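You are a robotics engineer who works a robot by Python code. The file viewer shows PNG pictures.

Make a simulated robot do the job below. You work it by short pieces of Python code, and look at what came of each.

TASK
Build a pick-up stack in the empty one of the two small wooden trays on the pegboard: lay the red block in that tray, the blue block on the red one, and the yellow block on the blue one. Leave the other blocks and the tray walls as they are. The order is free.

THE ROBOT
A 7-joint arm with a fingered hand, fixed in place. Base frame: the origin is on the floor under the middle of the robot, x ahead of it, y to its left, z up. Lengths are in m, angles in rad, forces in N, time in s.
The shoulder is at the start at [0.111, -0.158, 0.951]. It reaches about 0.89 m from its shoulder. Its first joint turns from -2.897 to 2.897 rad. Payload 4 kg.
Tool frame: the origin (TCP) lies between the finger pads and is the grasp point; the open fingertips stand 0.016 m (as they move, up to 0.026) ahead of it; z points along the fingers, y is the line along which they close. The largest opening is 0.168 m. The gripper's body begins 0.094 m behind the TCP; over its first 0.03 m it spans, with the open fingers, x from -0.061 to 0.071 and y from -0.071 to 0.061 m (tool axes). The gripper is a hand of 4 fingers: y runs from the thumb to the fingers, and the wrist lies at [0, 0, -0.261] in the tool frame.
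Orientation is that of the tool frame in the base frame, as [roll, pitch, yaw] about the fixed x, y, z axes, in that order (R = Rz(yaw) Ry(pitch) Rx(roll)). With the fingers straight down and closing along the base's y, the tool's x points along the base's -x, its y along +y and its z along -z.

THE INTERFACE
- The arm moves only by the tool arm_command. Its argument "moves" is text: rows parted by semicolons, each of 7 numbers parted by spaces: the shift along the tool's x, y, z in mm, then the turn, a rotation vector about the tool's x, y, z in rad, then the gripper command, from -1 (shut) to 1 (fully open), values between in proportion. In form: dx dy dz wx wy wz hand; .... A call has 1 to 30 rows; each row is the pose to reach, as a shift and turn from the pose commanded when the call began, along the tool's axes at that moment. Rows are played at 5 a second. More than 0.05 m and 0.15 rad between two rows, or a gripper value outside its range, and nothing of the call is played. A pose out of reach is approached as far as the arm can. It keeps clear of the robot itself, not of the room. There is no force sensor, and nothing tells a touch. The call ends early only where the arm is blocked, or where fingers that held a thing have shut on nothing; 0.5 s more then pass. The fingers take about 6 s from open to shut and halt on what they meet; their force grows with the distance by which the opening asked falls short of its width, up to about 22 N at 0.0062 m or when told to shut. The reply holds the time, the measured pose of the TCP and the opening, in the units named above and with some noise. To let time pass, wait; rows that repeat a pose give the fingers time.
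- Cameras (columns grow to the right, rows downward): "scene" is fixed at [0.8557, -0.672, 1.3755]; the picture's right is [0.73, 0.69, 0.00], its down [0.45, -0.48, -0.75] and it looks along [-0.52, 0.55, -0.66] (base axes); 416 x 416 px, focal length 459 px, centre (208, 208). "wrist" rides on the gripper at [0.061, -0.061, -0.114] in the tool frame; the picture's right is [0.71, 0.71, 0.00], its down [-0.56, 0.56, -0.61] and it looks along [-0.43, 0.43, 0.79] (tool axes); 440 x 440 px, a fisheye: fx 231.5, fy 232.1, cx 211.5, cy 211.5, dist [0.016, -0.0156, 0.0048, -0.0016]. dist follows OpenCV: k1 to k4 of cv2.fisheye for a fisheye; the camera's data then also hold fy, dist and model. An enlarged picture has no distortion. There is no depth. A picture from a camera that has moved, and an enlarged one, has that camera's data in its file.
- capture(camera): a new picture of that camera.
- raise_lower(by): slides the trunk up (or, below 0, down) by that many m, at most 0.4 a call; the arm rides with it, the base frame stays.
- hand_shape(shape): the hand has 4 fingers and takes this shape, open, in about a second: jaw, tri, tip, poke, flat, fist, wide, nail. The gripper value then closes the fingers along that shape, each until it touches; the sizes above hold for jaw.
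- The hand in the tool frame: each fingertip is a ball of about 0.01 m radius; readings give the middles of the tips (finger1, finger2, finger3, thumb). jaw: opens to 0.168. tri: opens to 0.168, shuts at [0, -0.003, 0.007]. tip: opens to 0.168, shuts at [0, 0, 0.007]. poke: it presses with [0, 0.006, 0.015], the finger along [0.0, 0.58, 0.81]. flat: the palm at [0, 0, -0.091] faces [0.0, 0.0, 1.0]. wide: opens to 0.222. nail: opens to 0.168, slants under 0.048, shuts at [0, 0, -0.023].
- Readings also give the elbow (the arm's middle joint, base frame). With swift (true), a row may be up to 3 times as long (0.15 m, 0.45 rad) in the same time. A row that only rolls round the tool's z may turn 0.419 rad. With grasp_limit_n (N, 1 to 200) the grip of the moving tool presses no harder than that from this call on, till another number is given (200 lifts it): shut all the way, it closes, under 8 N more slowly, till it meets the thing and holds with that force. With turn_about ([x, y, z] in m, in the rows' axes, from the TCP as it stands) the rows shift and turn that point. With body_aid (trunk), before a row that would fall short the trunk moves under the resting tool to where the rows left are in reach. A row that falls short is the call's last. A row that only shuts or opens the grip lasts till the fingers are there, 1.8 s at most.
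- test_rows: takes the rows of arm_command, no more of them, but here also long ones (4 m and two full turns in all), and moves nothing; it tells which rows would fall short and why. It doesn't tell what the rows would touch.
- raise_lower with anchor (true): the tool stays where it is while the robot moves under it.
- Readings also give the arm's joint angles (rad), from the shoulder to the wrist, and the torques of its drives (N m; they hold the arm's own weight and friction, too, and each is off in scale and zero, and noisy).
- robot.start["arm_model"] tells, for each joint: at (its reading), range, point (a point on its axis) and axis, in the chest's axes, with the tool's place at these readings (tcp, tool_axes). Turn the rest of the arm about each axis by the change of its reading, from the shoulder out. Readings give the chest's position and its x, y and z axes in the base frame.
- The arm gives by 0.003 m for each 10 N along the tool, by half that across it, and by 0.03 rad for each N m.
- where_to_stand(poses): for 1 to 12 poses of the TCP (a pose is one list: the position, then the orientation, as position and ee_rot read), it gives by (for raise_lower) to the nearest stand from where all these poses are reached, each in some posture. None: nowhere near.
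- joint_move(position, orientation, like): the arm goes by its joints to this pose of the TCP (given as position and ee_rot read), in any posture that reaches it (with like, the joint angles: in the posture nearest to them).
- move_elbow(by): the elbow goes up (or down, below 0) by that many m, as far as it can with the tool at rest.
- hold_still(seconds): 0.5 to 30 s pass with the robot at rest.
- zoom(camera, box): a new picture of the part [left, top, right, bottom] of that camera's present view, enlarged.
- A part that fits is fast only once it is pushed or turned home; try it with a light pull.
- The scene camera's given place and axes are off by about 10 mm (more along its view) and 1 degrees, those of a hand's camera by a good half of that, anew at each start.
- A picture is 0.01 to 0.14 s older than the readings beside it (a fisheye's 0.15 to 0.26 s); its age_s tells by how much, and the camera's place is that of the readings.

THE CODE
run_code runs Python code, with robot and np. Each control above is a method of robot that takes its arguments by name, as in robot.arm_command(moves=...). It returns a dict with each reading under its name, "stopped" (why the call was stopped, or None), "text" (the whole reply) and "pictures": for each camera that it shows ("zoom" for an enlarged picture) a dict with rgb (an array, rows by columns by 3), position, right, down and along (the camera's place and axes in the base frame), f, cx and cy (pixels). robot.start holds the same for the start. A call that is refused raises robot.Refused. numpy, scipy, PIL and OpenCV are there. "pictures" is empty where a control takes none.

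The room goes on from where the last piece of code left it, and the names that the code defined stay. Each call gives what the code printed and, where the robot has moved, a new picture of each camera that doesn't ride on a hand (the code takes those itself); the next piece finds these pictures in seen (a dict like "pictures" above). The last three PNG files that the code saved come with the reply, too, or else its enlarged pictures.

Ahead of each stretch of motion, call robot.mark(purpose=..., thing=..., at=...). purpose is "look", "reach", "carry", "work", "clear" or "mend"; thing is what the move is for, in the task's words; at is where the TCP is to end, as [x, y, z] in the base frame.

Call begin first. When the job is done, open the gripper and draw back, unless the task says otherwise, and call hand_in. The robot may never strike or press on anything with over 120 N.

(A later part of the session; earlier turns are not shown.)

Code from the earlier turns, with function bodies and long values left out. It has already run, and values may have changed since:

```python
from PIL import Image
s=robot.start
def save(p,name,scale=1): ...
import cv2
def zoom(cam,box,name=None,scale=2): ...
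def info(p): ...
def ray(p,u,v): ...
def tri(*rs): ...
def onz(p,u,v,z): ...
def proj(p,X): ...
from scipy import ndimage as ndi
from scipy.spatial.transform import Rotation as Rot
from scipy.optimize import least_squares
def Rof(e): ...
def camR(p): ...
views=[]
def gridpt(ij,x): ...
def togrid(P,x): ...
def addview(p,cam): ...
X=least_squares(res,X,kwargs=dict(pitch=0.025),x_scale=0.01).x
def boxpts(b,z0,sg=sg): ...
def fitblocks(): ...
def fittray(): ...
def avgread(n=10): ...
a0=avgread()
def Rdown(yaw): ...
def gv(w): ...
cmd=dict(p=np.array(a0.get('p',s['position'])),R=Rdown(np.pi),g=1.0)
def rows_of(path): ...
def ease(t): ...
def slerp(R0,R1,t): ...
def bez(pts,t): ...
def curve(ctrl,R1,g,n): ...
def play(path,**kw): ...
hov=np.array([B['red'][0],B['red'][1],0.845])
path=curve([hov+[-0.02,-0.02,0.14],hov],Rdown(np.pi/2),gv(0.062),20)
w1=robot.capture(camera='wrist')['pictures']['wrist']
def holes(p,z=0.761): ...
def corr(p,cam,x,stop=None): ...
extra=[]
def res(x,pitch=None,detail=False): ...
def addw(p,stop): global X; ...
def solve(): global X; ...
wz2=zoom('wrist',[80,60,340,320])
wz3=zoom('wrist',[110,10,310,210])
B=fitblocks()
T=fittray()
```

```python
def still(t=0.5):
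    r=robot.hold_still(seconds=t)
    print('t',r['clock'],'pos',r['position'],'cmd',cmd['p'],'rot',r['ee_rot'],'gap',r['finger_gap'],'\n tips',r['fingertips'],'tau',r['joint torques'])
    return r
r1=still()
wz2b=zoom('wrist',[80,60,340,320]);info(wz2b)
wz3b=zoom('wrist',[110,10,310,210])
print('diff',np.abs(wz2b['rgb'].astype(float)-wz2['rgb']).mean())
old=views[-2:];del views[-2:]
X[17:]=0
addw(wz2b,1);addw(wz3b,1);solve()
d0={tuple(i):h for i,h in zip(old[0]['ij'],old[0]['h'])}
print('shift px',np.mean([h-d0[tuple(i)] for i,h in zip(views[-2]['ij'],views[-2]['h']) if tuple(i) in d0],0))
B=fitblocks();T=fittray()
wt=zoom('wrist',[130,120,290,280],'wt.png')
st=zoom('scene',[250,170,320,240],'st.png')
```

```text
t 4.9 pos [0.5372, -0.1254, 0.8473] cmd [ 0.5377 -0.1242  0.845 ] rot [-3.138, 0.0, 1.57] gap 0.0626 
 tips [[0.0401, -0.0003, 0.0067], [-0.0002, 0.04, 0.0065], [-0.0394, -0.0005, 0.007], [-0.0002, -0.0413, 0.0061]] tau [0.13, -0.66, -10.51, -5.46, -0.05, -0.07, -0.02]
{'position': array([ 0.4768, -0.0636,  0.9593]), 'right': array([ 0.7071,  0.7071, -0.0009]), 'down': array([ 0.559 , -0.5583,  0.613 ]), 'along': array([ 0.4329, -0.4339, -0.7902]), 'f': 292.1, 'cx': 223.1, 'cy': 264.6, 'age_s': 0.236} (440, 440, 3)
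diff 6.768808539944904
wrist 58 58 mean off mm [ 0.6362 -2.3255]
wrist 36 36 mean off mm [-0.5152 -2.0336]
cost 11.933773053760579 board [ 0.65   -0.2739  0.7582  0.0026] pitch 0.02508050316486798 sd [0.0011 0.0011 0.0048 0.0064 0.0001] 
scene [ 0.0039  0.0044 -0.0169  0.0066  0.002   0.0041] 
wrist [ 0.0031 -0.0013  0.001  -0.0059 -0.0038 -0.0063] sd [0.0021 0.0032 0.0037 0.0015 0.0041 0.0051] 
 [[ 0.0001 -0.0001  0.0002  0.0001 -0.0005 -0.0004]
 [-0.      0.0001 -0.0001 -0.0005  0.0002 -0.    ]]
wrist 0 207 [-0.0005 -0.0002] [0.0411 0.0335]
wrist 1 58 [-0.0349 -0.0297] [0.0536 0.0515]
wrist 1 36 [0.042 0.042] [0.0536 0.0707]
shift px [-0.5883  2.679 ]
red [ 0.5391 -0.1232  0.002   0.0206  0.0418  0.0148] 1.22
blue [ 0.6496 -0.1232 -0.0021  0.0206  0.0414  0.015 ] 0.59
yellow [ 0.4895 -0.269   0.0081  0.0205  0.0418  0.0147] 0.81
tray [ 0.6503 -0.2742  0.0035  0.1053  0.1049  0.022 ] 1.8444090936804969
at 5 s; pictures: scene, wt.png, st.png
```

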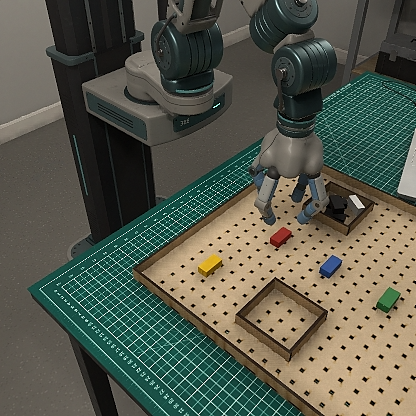

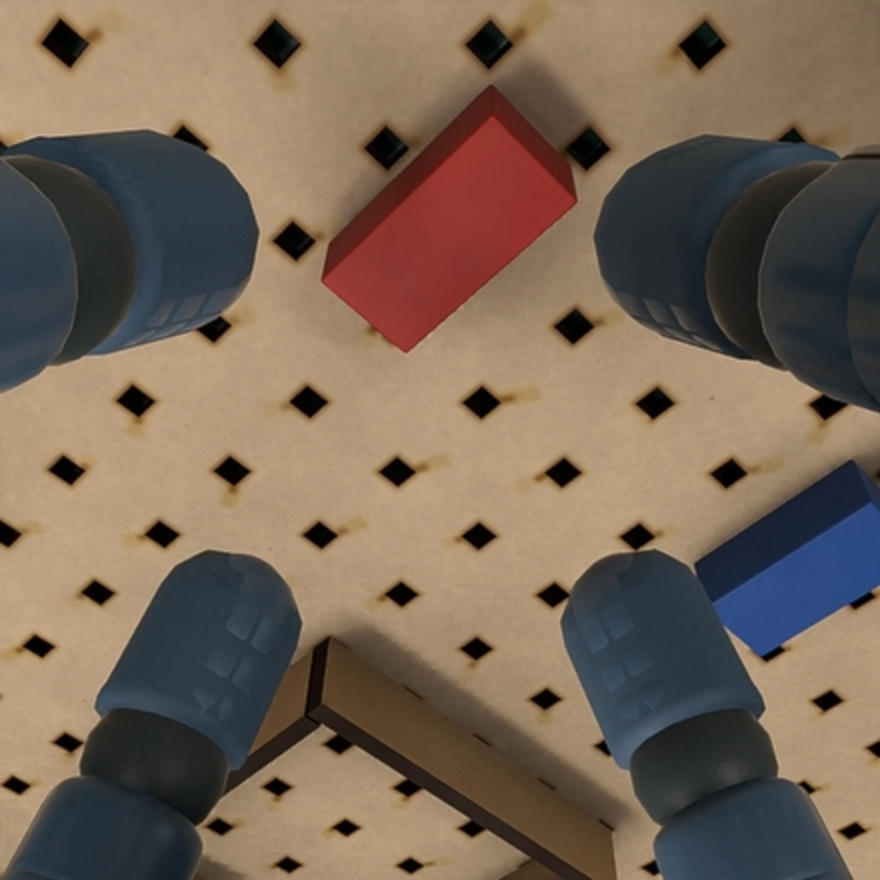

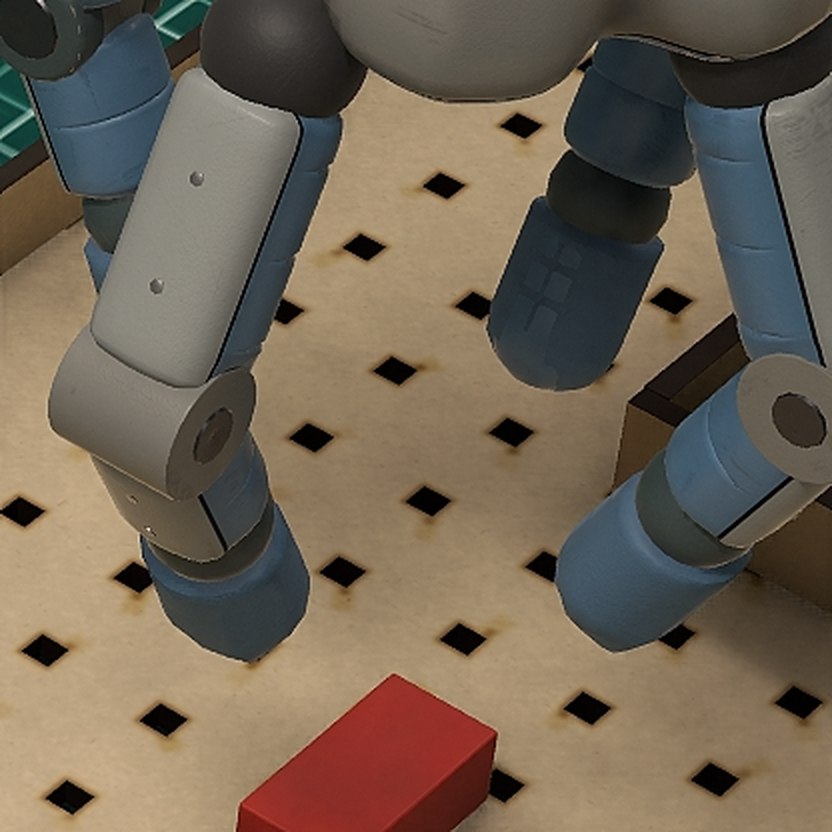

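```python
tipsW=np.array(r1['position'])+np.array(r1['fingertips'])@Rof(r1['ee_rot']).T
silw={3:[(212,163),(243,195),(259,235),(250,275),(225,305)],0:[(640,163),(610,195),(594,237),(603,277),(630,308)],
2:[(177,565),(208,550),(240,552),(268,562),(292,592),(301,622)],1:[(562,622),(570,592),(595,562),(625,552),(655,549),(686,565)]}
sils={0:[(487,325),(497,358),(522,383),(555,390),(590,384),(612,362)],2:[(163,618),(205,650),(250,661),(290,635),(308,598)],1:[(557,552),(558,590),(580,632),(617,652),(665,637)]}
def tipd(x):
    ds=[]
    for q,sil in ((corr(wt,'wrist',x,1),silw),(corr(st,'scene',x),sils)):
        for k,pts in sil.items():
            for u,v in pts:
                o,d=ray(q,u/2,v/2);ds.append(np.linalg.norm(np.cross(tipsW[k]-o,d)))
    return np.array(ds)
print(tipd(X)*1000)
def tipres(x):
    d=tipd(x);return (d-d.mean())/0.0007
extra[:]=[tipres]
solve();print(tipd(X)*1000,tipd(X).mean())
B=fitblocks();T=fittray()
def overlay(q,pts,name,rad=None,scale=2):
    im=cv2.resize(np.asarray(q['rgb']).astype('uint8'),None,fx=scale,fy=scale,interpolation=cv2.INTER_CUBIC)
    for P_ in np.atleast_2d(pts):
        u,v=proj(q,P_)[0]*scale
        rr=3 if rad is None else int(scale*q['f']*rad/((P_-q['position'])@q['along']))
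        cv2.circle(im,(int(u),int(v)),rr,(255,255,0),1)
    Image.fromarray(im).save(name)
overlay(corr(wt,'wrist',X,1),tipsW,'o1.png',0.0098);overlay(corr(st,'scene',X),tipsW,'o2.png',0.0098)
```

```text
[12.8149 12.6132 12.219  10.7476  9.0178 11.88   10.5915  9.349   7.6647
  6.2747 10.9724 11.2298 10.98   11.1994 10.8566 10.9271  8.8065  9.7932
 11.3578 12.1088 13.3234 13.5352  9.1844  9.0271  9.5347  9.9532 11.1673
 11.476  12.6216 11.9893 12.7548 11.689  10.9132  8.8866  8.9312 10.6854
 12.3058 12.3666]
cost 37.101874259678716 board [ 0.6489 -0.2743  0.7618  0.0027] pitch 0.024875270666666807 sd [0.0004 0.0004 0.0004 0.0021 0.0001] 
scene [ 0.0039  0.0029 -0.0128  0.0066  0.0019  0.004 ] 
wrist [ 0.0019  0.0011  0.0014 -0.0058 -0.0036 -0.0063] sd [0.0007 0.0005 0.001  0.0015 0.0019 0.0021] 
 [[ 0.0002 -0.0002  0.001   0.0002 -0.0005 -0.0004]
 [-0.0001  0.0002 -0.001  -0.0006  0.0003  0.    ]]
wrist 0 207 [-0.001  -0.0001] [0.0487 0.0353]
wrist 1 58 [-0.0355 -0.0195] [0.0546 0.0545]
wrist 1 36 [0.0439 0.0396] [0.0556 0.0762]
[10.0416 10.0931 10.3774  9.9005  9.3869 10.2733  9.9718  9.9863  9.4388
  8.8697 10.0385  9.181   8.2512  8.3354  8.6237  9.6978  9.8389  9.509
  9.6243  9.6038 10.5083 10.8089 10.177   9.1564  8.6934  8.4606  9.4837
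 10.0112 12.4756 10.8371 11.0685 10.048   9.8537 10.2556  9.3939  9.8548
 10.7191 10.5061] 0.009825129542518933
red [ 0.539  -0.1249  0.0021  0.0205  0.0414  0.0146] 1.22
blue [ 0.6485 -0.1248 -0.002   0.0204  0.0411  0.0149] 0.59
yellow [ 0.4897 -0.2694  0.0082  0.0203  0.0415  0.0146] 0.81
tray [ 0.6492 -0.2746  0.0036  0.1045  0.1041  0.0218] 1.8454233980023673
at 5 s; pictures: o1.png, o2.png
```

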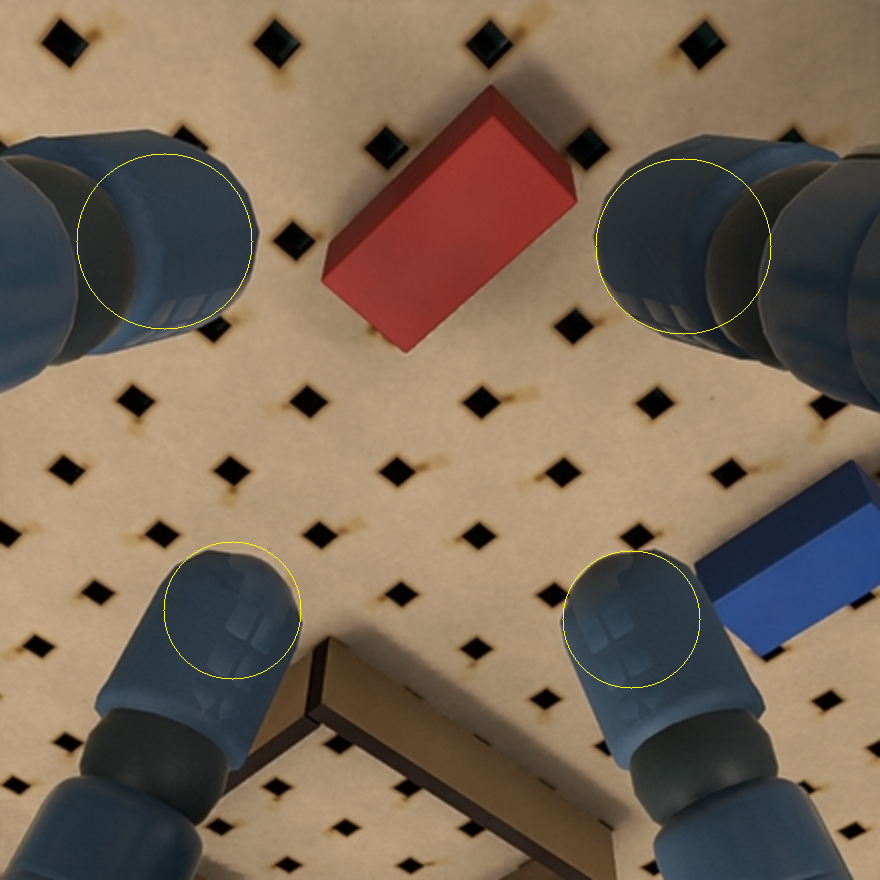

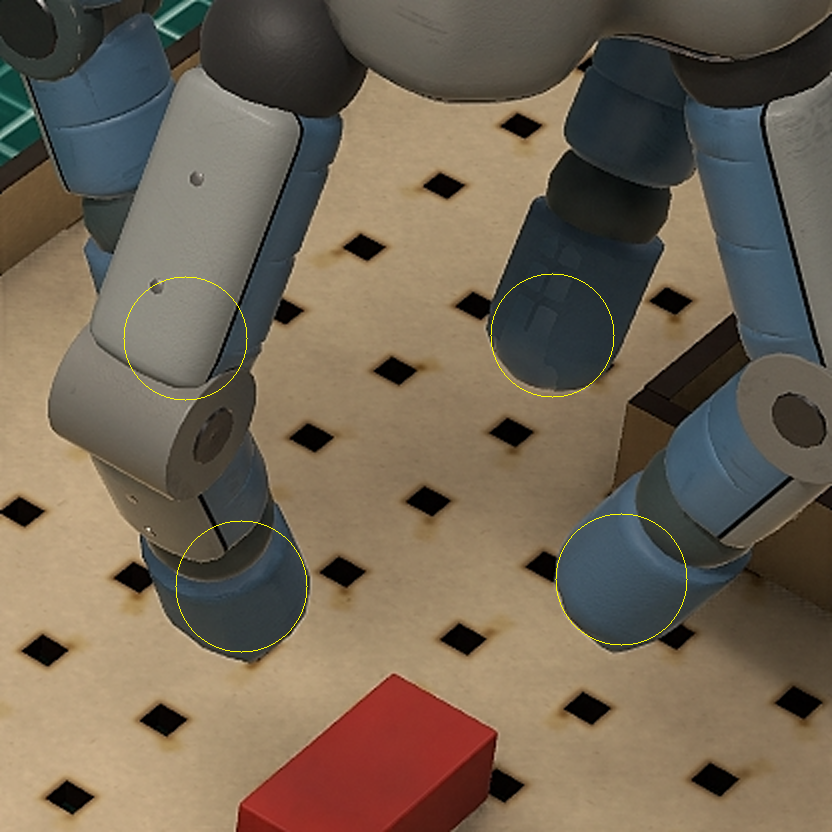

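```python
tgt=np.array([0.5394,-0.1241,0.7778])
r=play(curve([tgt],Rdown(np.pi/2+0.002),gv(0.056),7))
r2=still()
wz4=zoom('wrist',[110,60,310,260])
wt2=zoom('wrist',[130,120,290,280],'wt.png')
st2=zoom('scene',[246,196,316,266],'st.png')
addw(wz4,2);addw(wt2,2);solve()
```

```text
stopped None t 6.6 pos [0.5397, -0.1236, 0.779] cmd [ 0.5394 -0.1241  0.7778] rot [-3.138, 0.0, 1.57] gap 0.0563 
 tips [[0.0371, 0.0002, 0.0065], [-0.0001, 0.0371, 0.0072], [-0.0372, 0.0002, 0.0073], [-0.0002, -0.0381, 0.0059]] 
 q [0.278, -0.035, 0.415, 2.128, 0.0, 0.6, -0.241] tau [-0.08, -0.61, -11.81, -4.27, -0.04, -0.12, 0.0]
t 7.1 pos [0.5395, -0.1235, 0.7792] cmd [ 0.5394 -0.1241  0.7778] rot [-3.138, 0.0, 1.57] gap 0.0563 
 tips [[0.0371, 0.0002, 0.0065], [-0.0001, 0.0371, 0.0072], [-0.0372, 0.0002, 0.0073], [-0.0002, -0.0381, 0.0059]] tau [0.0, -0.73, -11.76, -4.6, -0.04, -0.06, -0.01]
wrist 19 19 mean off mm [-0.2507  0.5903]
wrist 16 16 mean off mm [-0.808   0.8877]
cost 40.35365180332668 board [ 0.6491 -0.2745  0.7617  0.003 ] pitch 0.024918314936573115 sd [0.0004 0.0004 0.0004 0.0019 0.    ] 
scene [ 0.0038  0.0028 -0.0142  0.0066  0.0016  0.0038] 
wrist [ 0.0017  0.0012  0.0003 -0.006  -0.0029 -0.0066] sd [0.0005 0.0005 0.0008 0.0012 0.0017 0.0019] 
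 [[ 0.0002 -0.0006  0.0011  0.0005 -0.0009 -0.0004]
 [-0.      0.0001 -0.0002 -0.0003 -0.      0.0001]
 [-0.0001  0.0004 -0.0008 -0.0005  0.0008 -0.0002]]
wrist 0 207 [-0.0012 -0.0006] [0.0515 0.0383]
wrist 1 58 [-0.0365 -0.0232] [0.0548 0.0543]
wrist 1 36 [0.0458 0.0384] [0.0565 0.0718]
wrist 2 19 [-0.0437 -0.0469] [0.0697 0.0869]
wrist 2 16 [0.0385 0.0412] [0.0849 0.0673]
at 7 s; pictures: scene, wt.png, st.png
```

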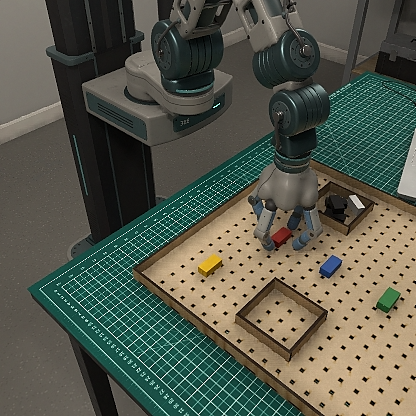

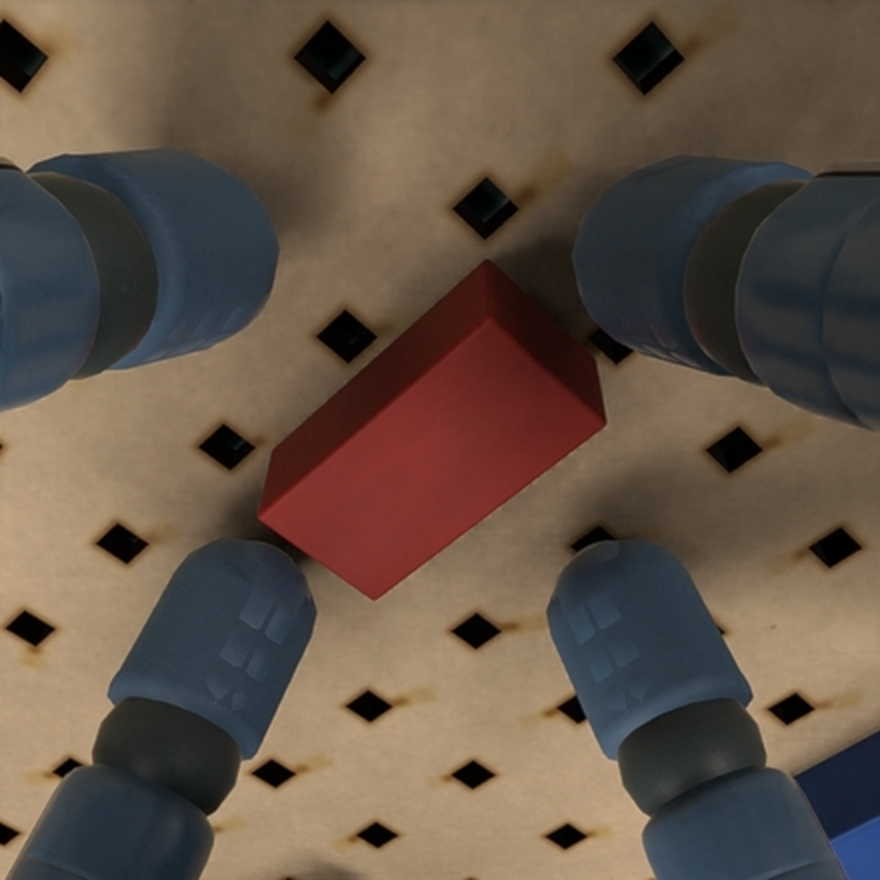

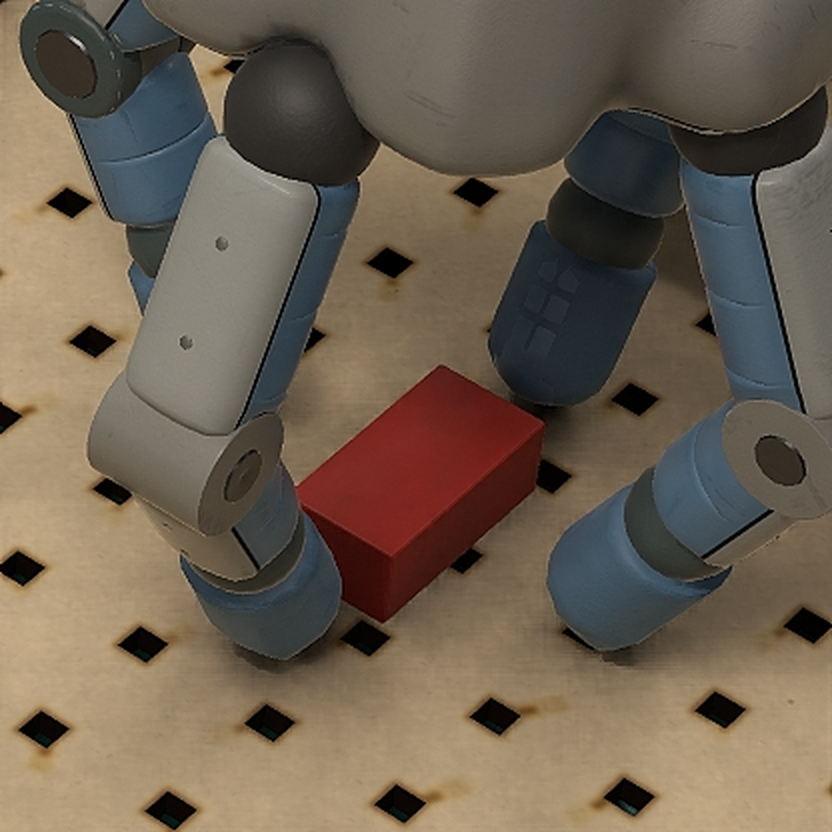

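```python
r=play([(cmd['p'].copy(),cmd['R'],-1)]*2,grasp_limit_n=8)
r3=still()
wt3=zoom('wrist',[130,120,290,280],'wt.png')
st3=zoom('scene',[246,196,316,266],'st.png')
```

```text
stopped None t 9.4 pos [0.5395, -0.1236, 0.7791] cmd [ 0.5394 -0.1241  0.7778] rot [-3.138, 0.0, 1.57] gap 0.026 
 tips [[0.0281, 0.0, 0.0066], [-0.0002, 0.0181, 0.0072], [-0.027, -0.0006, 0.0064], [0.0, -0.0167, 0.0059]] 
 q [0.278, -0.035, 0.415, 2.128, 0.0, 0.6, -0.241] tau [0.02, -0.64, -11.52, -4.54, -0.04, -0.06, 0.0]
t 9.9 pos [0.5395, -0.1235, 0.7791] cmd [ 0.5394 -0.1241  0.7778] rot [-3.138, 0.0, 1.57] gap 0.026 
 tips [[0.0281, 0.0, 0.0066], [-0.0002, 0.0181, 0.0072], [-0.027, -0.0006, 0.0064], [0.0, -0.0167, 0.0059]] tau [-0.06, -0.57, -11.59, -4.51, -0.05, -0.06, -0.02]
at 10 s; pictures: scene, wt.png, st.png
```

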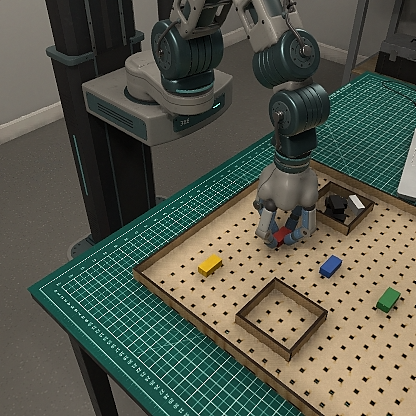

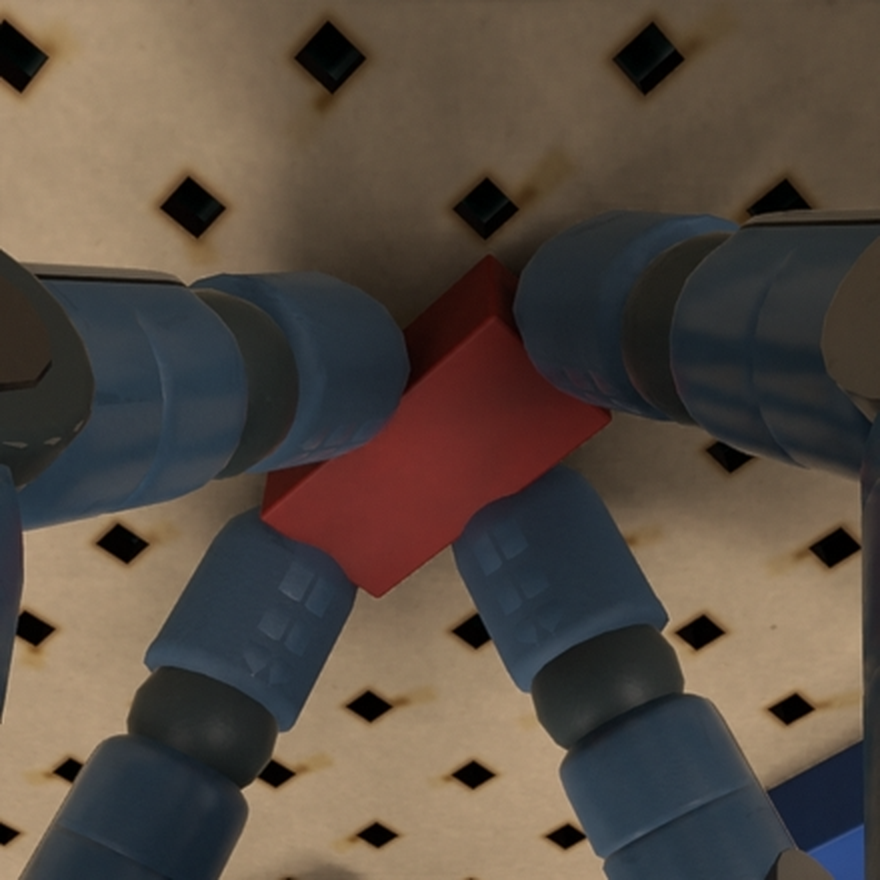

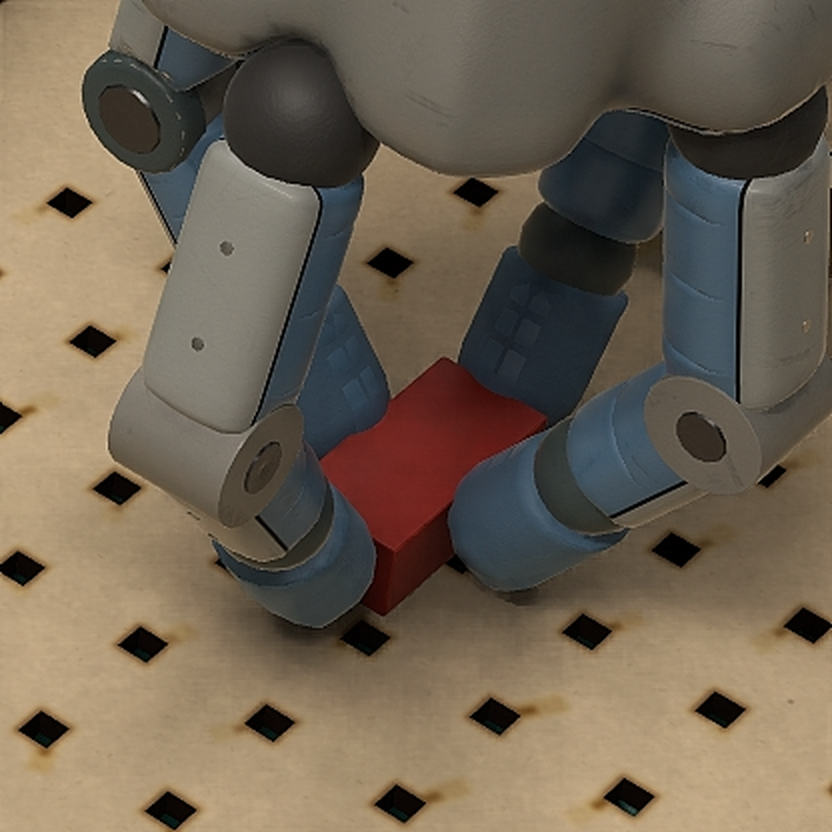

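```python
def seg(t,a,b): return ease(float(np.clip((t-a)/(b-a),0,1)))
def hop(p1,R1,ztop,n,g=None,up=(0,0.35),xy=(0.12,0.72),dn=(0.55,1.0),gfun=None):
    p0=cmd['p'];p1=np.array(p1,float);out=[]
    for i in range(1,n+1):
        t=i/n;s_=seg(t,*xy)
        p=p0+(p1-p0)*s_
        p[2]=p0[2]+(ztop-p0[2])*seg(t,*up)+(p1[2]-ztop)*seg(t,*dn)
        out.append((p,slerp(cmd['R'],R1,s_),gfun(t) if gfun else (cmd['g'] if g is None else g)))
    return out
Rplace=Rdown(np.pi/4+0.003)
pl=np.array([0.6492,-0.2746,0.7790])
path=hop(pl,Rplace,0.835,18)
for p_,R_,g_ in path: print(p_,g_)
t_=robot.test_rows(moves=rows_of(path))['text'];print(t_)
assert 'every row is in reach' in t_
robot.mark(purpose='carry',thing='red block',at=pl.tolist())
r=play(path)
r4=still()
wt4=zoom('wrist',[90,80,330,320],'wt.png')
st4=zoom('scene',[228,258,338,368],'st.png')
```

```text
[ 0.5394 -0.1241  0.7817] -1
[ 0.5394 -0.1241  0.7914] -1
[ 0.5413 -0.1267  0.8044] -1
[ 0.5479 -0.1357  0.8177] -1
[ 0.5582 -0.1498  0.8287] -1
[ 0.5712 -0.1676  0.8346] -1
[ 0.5858 -0.1877  0.835 ] -1
[ 0.601  -0.2085  0.835 ] -1
[ 0.6157 -0.2287  0.835 ] -1
[ 0.629  -0.2469  0.835 ] -1
[ 0.6397 -0.2615  0.8322] -1
[ 0.6468 -0.2712  0.8257] -1
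[ 0.6492 -0.2746  0.8167] -1
[ 0.6492 -0.2746  0.8065] -1
[ 0.6492 -0.2746  0.7964] -1
[ 0.6492 -0.2746  0.7876] -1
[ 0.6492 -0.2746  0.7813] -1
[ 0.6492 -0.2746  0.779 ] -1
every row is in reach
fingertips at the last pose, as now bent (base frame): [[0.669, -0.255, 0.774], [0.662, -0.288, 0.773], [0.629, -0.295, 0.774], [0.637, -0.263, 0.774]]
stopped stopped in row 17: the held thing left the tool; the commanded pose is now the measured one t 13.7 pos [0.6489, -0.2744, 0.7981] cmd [ 0.6492 -0.2746  0.779 ] rot [-3.14, 0.005, 0.789] gap 0.0009 
 tips [[0.0166, -0.0004, 0.0069], [-0.0004, 0.009, 0.008], [-0.0157, 0.0005, 0.0071], [0.0002, -0.0069, 0.006]] 
 q [0.344, 0.122, 0.859, 1.253, 0.005, 1.033, 0.312] tau [-0.14, -0.59, -14.98, -5.0, 0.04, -0.08, -0.03]
t 14.3 pos [0.6505, -0.2758, 0.7975] cmd [ 0.6492 -0.2746  0.779 ] rot [-3.14, 0.005, 0.789] gap 0.0001 
 tips [[0.0133, -0.0002, 0.0087], [0.0, 0.0096, 0.0094], [-0.0128, -0.0005, 0.0102], [0.0006, -0.007, 0.0067]] tau [-0.05, -0.62, -14.58, -4.64, -0.01, -0.04, -0.02]
at 14 s; pictures: scene, wt.png, st.png
```

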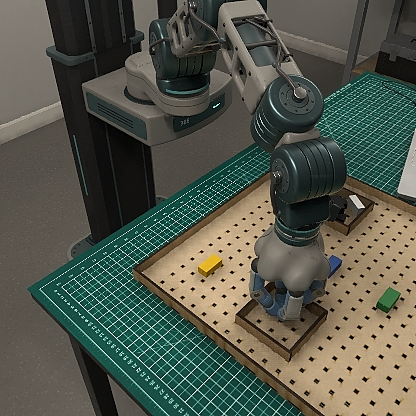

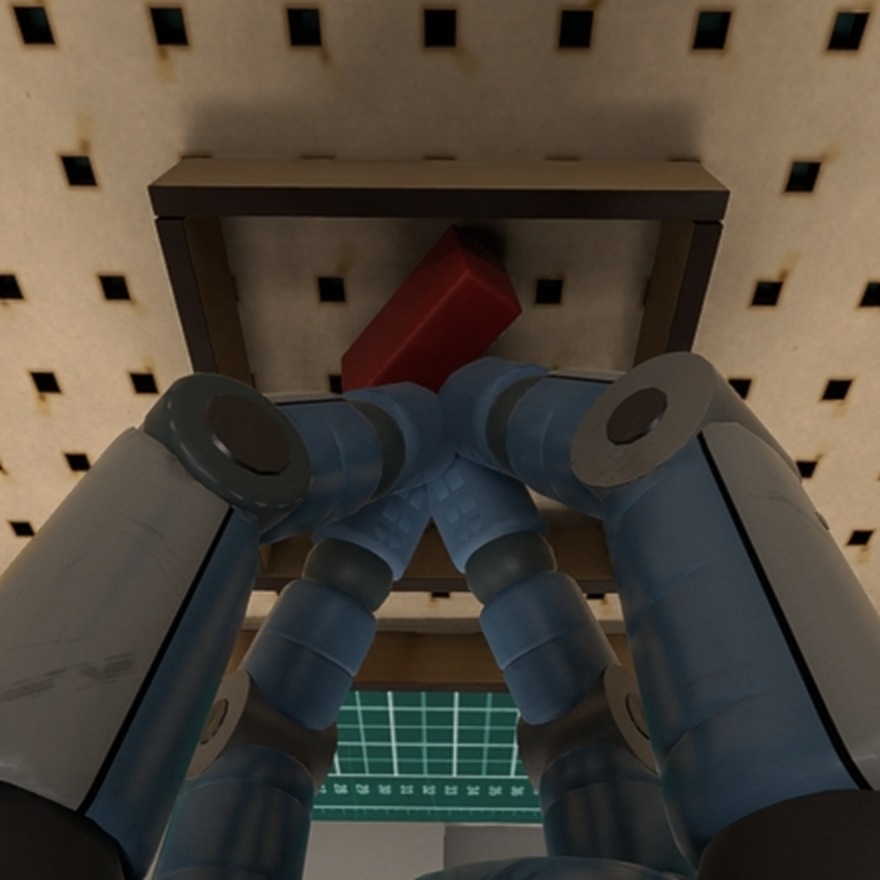

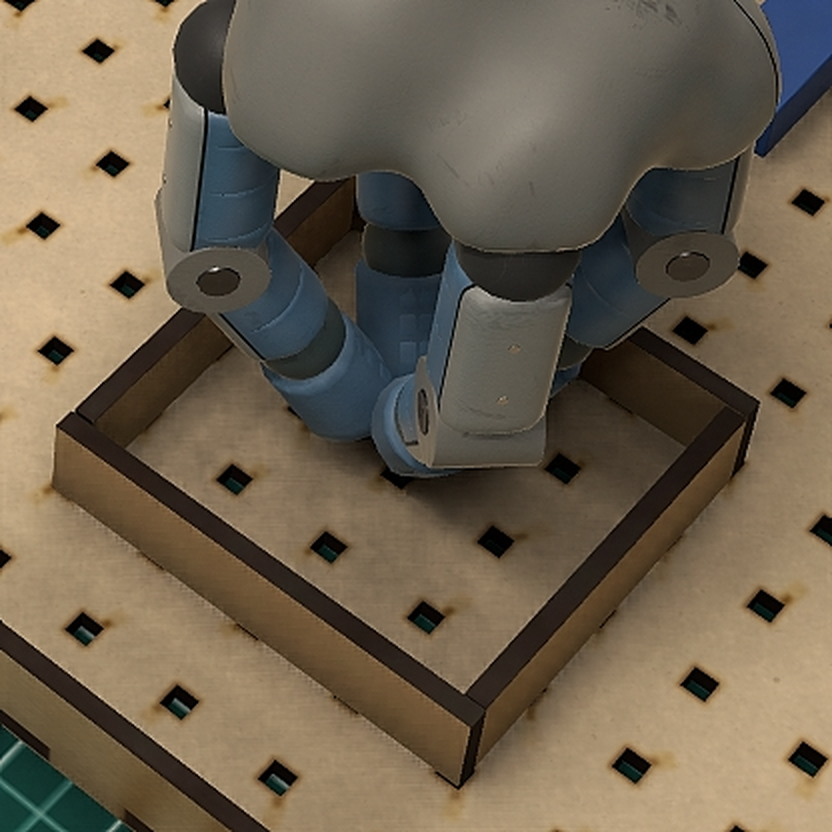

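```python
print(r['text']);print(r4['text'])
cmd.update(p=np.array(r4['position']),R=Rof(r4['ee_rot']))
wz5=zoom('wrist',[90,20,330,260])
addw(wz5,3);addw(wt4,3);solve()
wt5=zoom('wrist',[165,130,255,220],'wt.png')
a=np.asarray(Image.open('wt.png')).astype(float);Image.fromarray((255*(a/255)**0.6).astype('uint8')).save('wt.png')
```

```text
clock: 13.7
position: [0.6489, -0.2744, 0.7981]
ee_rot: [-3.14, 0.005, 0.789]
finger_gap: 0.0009
shape: jaw
fingertips: [[0.0166, -0.0004, 0.0069], [-0.0004, 0.009, 0.008], [-0.0157, 0.0005, 0.0071], [0.0002, -0.0069, 0.006]]
joint angles: [0.344, 0.122, 0.859, 1.253, 0.005, 1.033, 0.312]
joint torques: [-0.14, -0.59, -14.98, -5.0, 0.04, -0.08, -0.03]
elbow: [0.4153, -0.1542, 1.1733]
joints allow a turn about the tool's z of: [2.793, -3.491]
trunk travel left (down, up): [-0.515, 0.075]
chest position: [0.0007, -0.0, 1.03]
chest axes: [[1.0, 0.0, 0.0003], [0.0, 1.0, -0.0002], [-0.0003, 0.0002, 1.0]]
stopped in row 17: the held thing left the tool; the commanded pose is now the measured one
clock: 14.3
position: [0.6505, -0.2758, 0.7975]
ee_rot: [-3.14, 0.005, 0.789]
finger_gap: 0.0001
shape: jaw
fingertips: [[0.0133, -0.0002, 0.0087], [0.0, 0.0096, 0.0094], [-0.0128, -0.0005, 0.0102], [0.0006, -0.007, 0.0067]]
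joint angles: [0.344, 0.122, 0.859, 1.251, 0.007, 1.035, 0.311]
joint torques: [-0.05, -0.62, -14.58, -4.64, -0.01, -0.04, -0.02]
elbow: [0.4153, -0.1542, 1.1733]
trunk travel left (down, up): [-0.515, 0.075]
chest position: [0.0007, -0.0001, 1.0301]
chest axes: [[1.0, 0.0, 0.0003], [0.0, 1.0, -0.0001], [-0.0003, 0.0001, 1.0]]
wrist 36 36 mean off mm [-1.0493 -0.9117]
wrist 19 19 mean off mm [-1.0526 -0.8886]
cost 53.825398790425126 board [ 0.649  -0.2747  0.7617  0.0017] pitch 0.024931381393208482 sd [0.0003 0.0003 0.0004 0.0016 0.    ] 
scene [ 0.0029  0.0027 -0.0145  0.0066  0.0026  0.0047] 
wrist [ 0.0022  0.001   0.0001 -0.006  -0.0034 -0.0057] sd [0.0004 0.0004 0.0006 0.0011 0.0015 0.0016] 
 [[ 0.0004 -0.0005  0.001   0.0005 -0.0011 -0.0002]
 [-0.0003  0.0003 -0.0001 -0.0003 -0.0004  0.0002]
 [-0.0004  0.0006 -0.0006 -0.0005  0.0004 -0.0001]
 [ 0.0004 -0.0004 -0.0001  0.      0.0009 -0.0002]]
wrist 0 207 [-0.001  -0.0006] [0.0507 0.0387]
wrist 1 58 [-0.037  -0.0246] [0.0539 0.0524]
wrist 1 36 [0.0442 0.0398] [0.0556 0.072 ]
wrist 2 19 [-0.0456 -0.046 ] [0.0708 0.0881]
wrist 2 16 [0.0376 0.0408] [0.0854 0.0702]
wrist 3 36 [-0.0225 -0.0044] [0.2372 0.1782]
wrist 3 19 [-0.0219  0.0245] [0.3722 0.2625]
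at 14 s; pictures: wt.png
```

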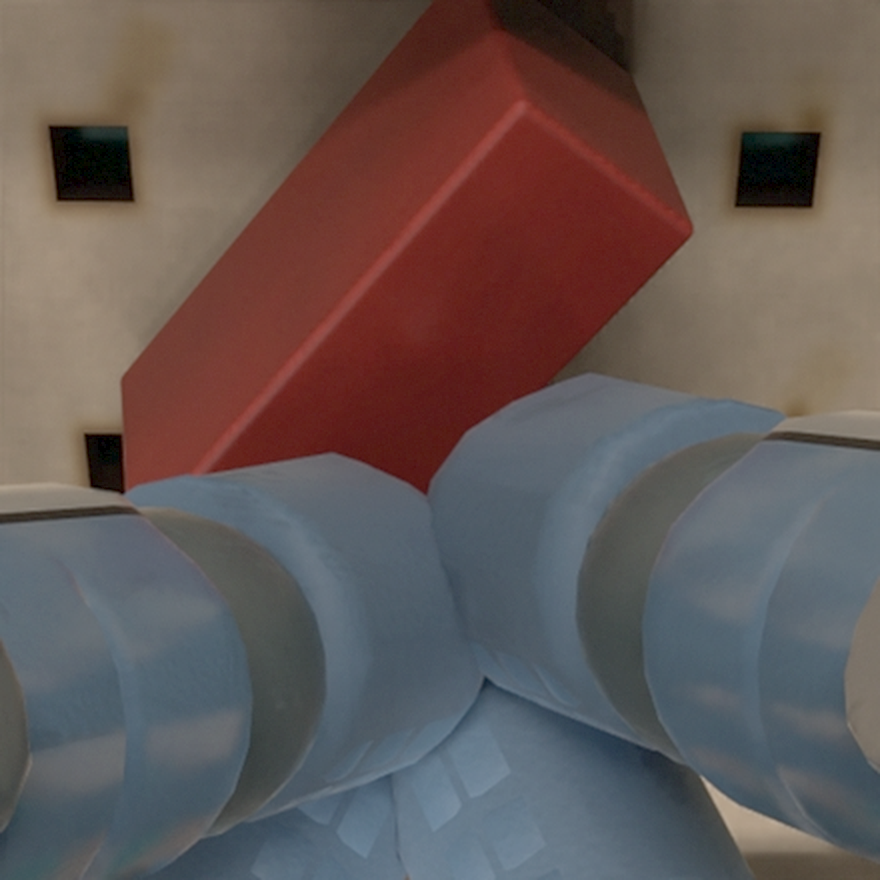

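```python
q4=corr(wt4,'wrist',X,3);q5=corr(wt5,'wrist',X,3)
print('bottom near',onz(q4,455/2,224/2,X[2]),'bottom left',onz(q5,122/2,380/2,X[2]),'bottom right',onz(q5,630/2,72/2,X[2]))
for h in (0.0147,0.0205,0.025):
    print(h,'top near',onz(q5,524/2,102/2,X[2]+h),'top right',onz(q5,694/2,232/2,X[2]+h))
obs=[(q4,(455,224),(-1,1,0)),(q5,(122,380),(-1,-1,0)),(q5,(630,72),(1,1,0)),(q5,(524,102),(-1,1,1)),(q5,(694,232),(1,1,1))]
def fit6(obs,dims,x0):
    def f(b):
        R=Rot.from_euler('xyz',b[3:]).as_matrix()
        return np.concatenate([proj(q,b[:3]+R@(np.array([s_[0]/2,s_[1]/2,s_[2]-.5])*dims))[0]-np.array(uv)/2 for q,uv,s_ in obs])
    so=least_squares(f,x0,x_scale=[.001]*3+[.03]*3);print(dims,so.x,'max err',np.abs(so.fun).max());return so.x
fit6(obs,np.array([.0205,.0414,.0147]),[.64,-.25,.77,0,0,-.7])
fit6(obs,np.array([.0147,.0414,.0205]),[.64,-.25,.77,0,0,-.7])
print(np.array(r4['position'])+np.array(r4['fingertips'])@Rof(r4['ee_rot']).T)
# how it sat in the grip
q3=corr(wt3,'wrist',X,2);q2=corr(wt2,'wrist',X,2)
fit6([(q2,(487,259),(-1,1,0)),(q2,(491,319),(-1,1,1)),(q2,(607,423),(1,1,1)),(q2,(374,601),(1,-1,1)),(q2,(258,518),(-1,-1,1)),(q2,(273,451),(-1,-1,0)),(q2,(596,357),(1,1,0))],np.array([.0205,.0414,.0147]),[.54,-.125,.77,0,0,0])
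fit6([(q3,(490,254),(-1,1,0)),(q3,(496,316),(-1,1,1)),(q3,(612,419),(1,1,1)),(q3,(378,598),(1,-1,1)),(q3,(260,516),(-1,-1,1))],np.array([.0205,.0414,.0147]),[.54,-.125,.77,0,0,0])
```

```text
bottom near [ 0.6521 -0.2349  0.7617] bottom left [ 0.6246 -0.2672  0.7617] bottom right [ 0.6627 -0.2427  0.7617]
0.0147 top near [ 0.6549 -0.2394  0.7764] top right [ 0.6664 -0.2481  0.7764]
0.0205 top near [ 0.6547 -0.2373  0.7822] top right [ 0.6658 -0.2456  0.7822]
0.025 top near [ 0.6546 -0.2356  0.7867] top right [ 0.6653 -0.2437  0.7867]
[0.0205 0.0414 0.0147] [ 0.6461 -0.2615  0.7584  0.0259  0.4926 -0.6795] max err 9.418029132484094
[0.0147 0.0414 0.0205] [ 0.6455 -0.2552  0.7741  0.0092  0.203  -0.6876] max err 1.2344273317637828
[[ 0.6597 -0.2662  0.7887]
 [ 0.6573 -0.2826  0.7881]
 [ 0.6411 -0.2846  0.7874]
 [ 0.6459 -0.2705  0.7908]]
[0.0205 0.0414 0.0147] [ 0.539  -0.1252  0.7695  0.0043  0.0171  0.0039] max err 1.002254332303437
[0.0205 0.0414 0.0147] [ 0.5387 -0.1246  0.7697 -0.0027  0.0353 -0.0023] max err 0.4280603980013211
at 14 s; pictures: none, as the robot has not moved
```

```python
def gam(name,g=0.6):
    a=np.asarray(Image.open(name)).astype(float);Image.fromarray((255*(a/255)**g).astype('uint8')).save(name)
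r5=still()
wt6=zoom('wrist',[160,112,265,217],'wt.png');gam('wt.png')
st6=zoom('scene',[255,280,325,350],'st.png');gam('st.png')
wz6=zoom('wrist',[90,20,330,260]);addw(wz6,4);solve()
```

```text
t 14.9 pos [0.6499, -0.2746, 0.7977] cmd [ 0.6505 -0.2758  0.7975] rot [-3.14, 0.005, 0.789] gap 0.0001 
 tips [[0.0131, -0.0001, 0.008], [-0.0004, 0.0085, 0.0087], [-0.0114, 0.0002, 0.0091], [0.0006, -0.0062, 0.007]] tau [0.03, -0.52, -15.05, -4.97, 0.0, -0.04, -0.01]
wrist 37 37 mean off mm [-0.4239 -0.5016]
cost 64.11529264425322 board [ 0.6489 -0.2748  0.7617  0.0013] pitch 0.024934119361122574 sd [0.0003 0.0003 0.0004 0.0015 0.    ] 
scene [ 0.0027  0.0026 -0.0146  0.0066  0.0029  0.005 ] 
wrist [ 0.0023  0.0009  0.0001 -0.006  -0.0035 -0.0055] sd [0.0004 0.0004 0.0006 0.001  0.0013 0.0015] 
 [[ 0.0004 -0.0004  0.0009  0.0005 -0.0012 -0.0001]
 [-0.0004  0.0004 -0.0001 -0.0004 -0.0006  0.0002]
 [-0.0005  0.0007 -0.0006 -0.0006  0.0003 -0.    ]
 [ 0.0003 -0.0003 -0.0001 -0.      0.0008 -0.0001]
 [ 0.0002 -0.0003  0.      0.0002  0.0006 -0.0003]]
wrist 0 207 [-0.001  -0.0005] [0.0503 0.0387]
wrist 1 58 [-0.0374 -0.0248] [0.0535 0.0518]
wrist 1 36 [0.0439 0.0405] [0.0556 0.0722]
wrist 2 19 [-0.0461 -0.0457] [0.0715 0.0881]
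wrist 2 16 [0.0371 0.041 ] [0.0859 0.0713]
wrist 3 36 [-0.0228 -0.0042] [0.2371 0.1778]
wrist 3 19 [-0.0228  0.0254] [0.3724 0.2624]
wrist 4 37 [-0.0313  0.0034] [0.3469 0.2214]
at 15 s; pictures: scene, wt.png, st.png
```

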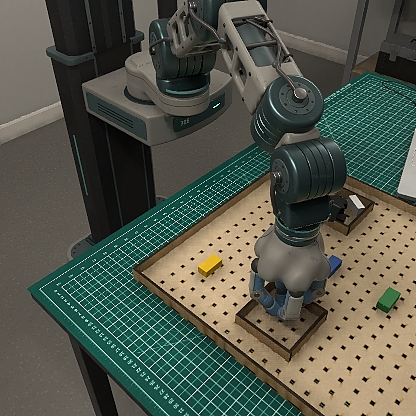

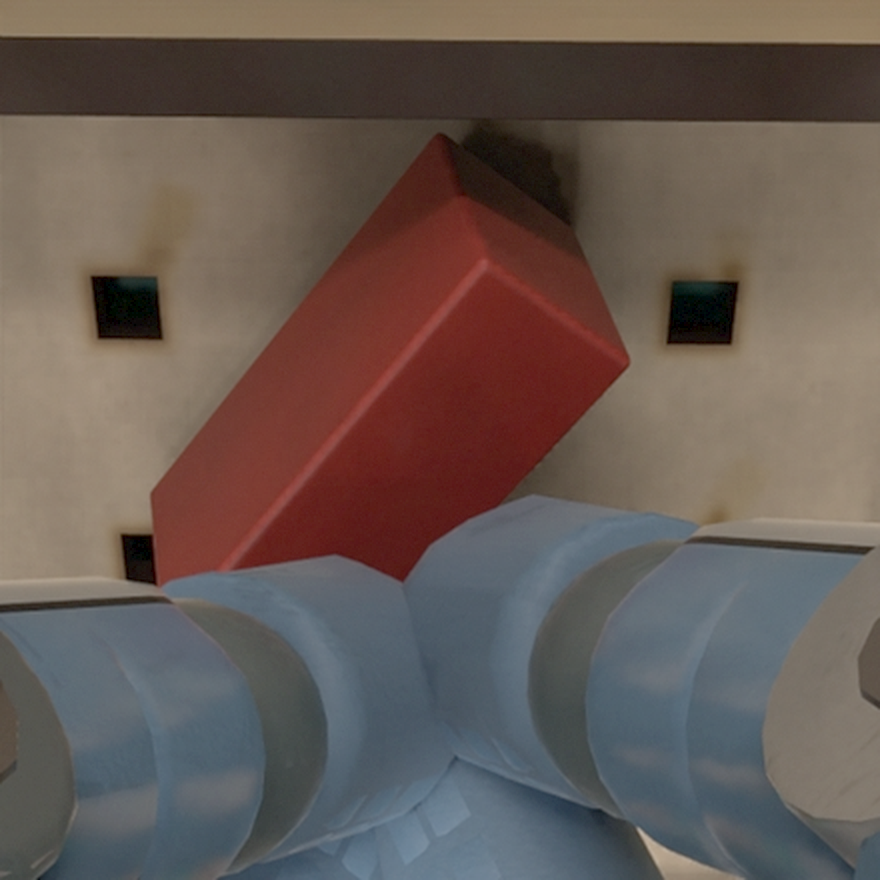

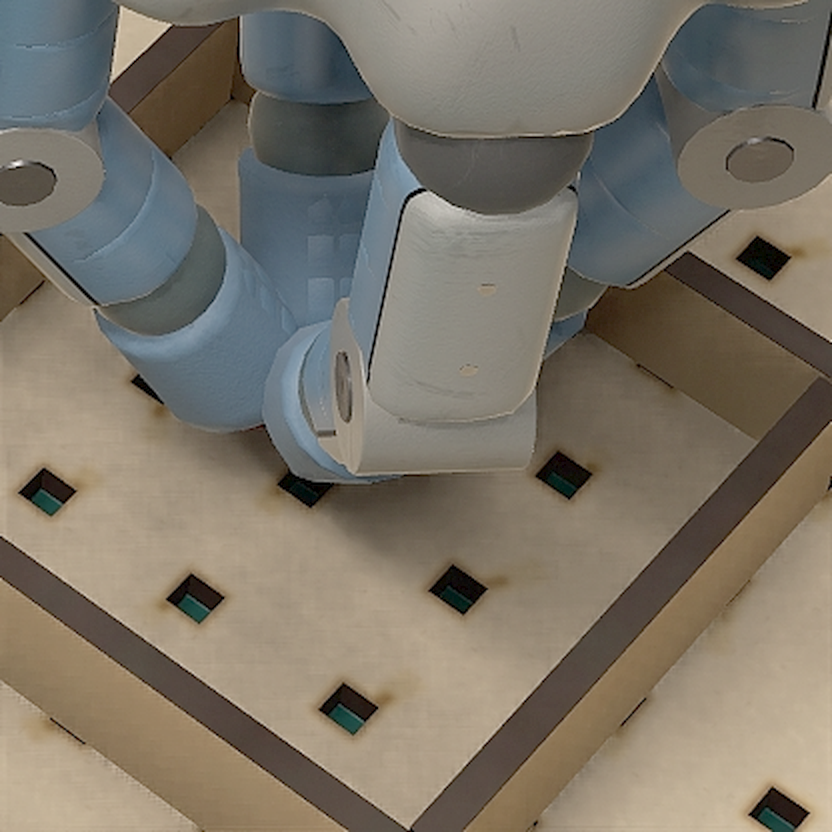

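```python
q6=corr(wt6,'wrist',X,4)
obs=[(q6,(440,130),(-1,1,0)),(q6,(150,494),(-1,-1,0)),(q6,(572,224),(1,1,0)),(q6,(486,261),(-1,1,1)),(q6,(632,363),(1,1,1))]
dims=np.array([.0147,.0414,.0205])
fit6(obs,dims,[.64,-.25,.77,0,0,-.7])
def edgepts(b,S):
    R=Rot.from_euler('xyz',[0,b[3],b[2]]).as_matrix();S=np.atleast_2d(S).astype(float)
    return np.array([b[0],b[1],X[2]])+(np.c_[(S[:,0]-1)/2,S[:,1]/2,S[:,2]]*dims)@R.T
so=least_squares(lambda b:np.concatenate([proj(q,edgepts(b,s_))[0]-np.array(uv)/2 for q,uv,s_ in obs]),[.65,-.26,-.7,.2]);eb=so.x
print(eb,np.abs(so.fun).max())
tw=np.array(r5['position'])+np.array(r5['fingertips'])@Rof(r5['ee_rot']).T
Rz=Rot.from_euler('z',eb[2]).as_matrix();Rb=Rot.from_euler('xyz',[0,eb[3],eb[2]]).as_matrix()
print('tips in pivot frame mm\n',(tw-[eb[0],eb[1],X[2]])@Rz*1000,'\nin block frame\n',(tw-[eb[0],eb[1],X[2]])@Rb*1000)
allS=np.array([(a,b,c) for a in(-1,1) for b in(-1,1) for c in(0,1)])
overlay(q6,edgepts(eb,allS),'o1.png');gam('o1.png')
overlay(q6,tw,'o2.png',0.009);gam('o2.png')
overlay(corr(st6,'scene',X),edgepts(eb,allS),'o3.png');gam('o3.png')
```

```text
[0.0147 0.0414 0.0205] [ 0.6454 -0.2551  0.7748  0.0133  0.2345 -0.6672] max err 1.0615140157938754
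[ 0.649  -0.2587 -0.6749  0.2383] 1.8236089083791285
tips in pivot frame mm
 [[ 11.9191   1.0834  27.9609]
 [ 19.0283 -13.2603  27.3147]
 [  9.6012 -23.3138  26.983 ]
 [  4.5225 -10.6895  29.0331]] 
in block frame
 [[  4.9832   1.0834  29.9841]
 [ 12.0441 -13.2603  31.034 ]
 [  2.9617 -23.3138  28.4867]
 [ -2.4575 -10.6895  29.2803]]
at 15 s; pictures: o1.png, o2.png, o3.png
```

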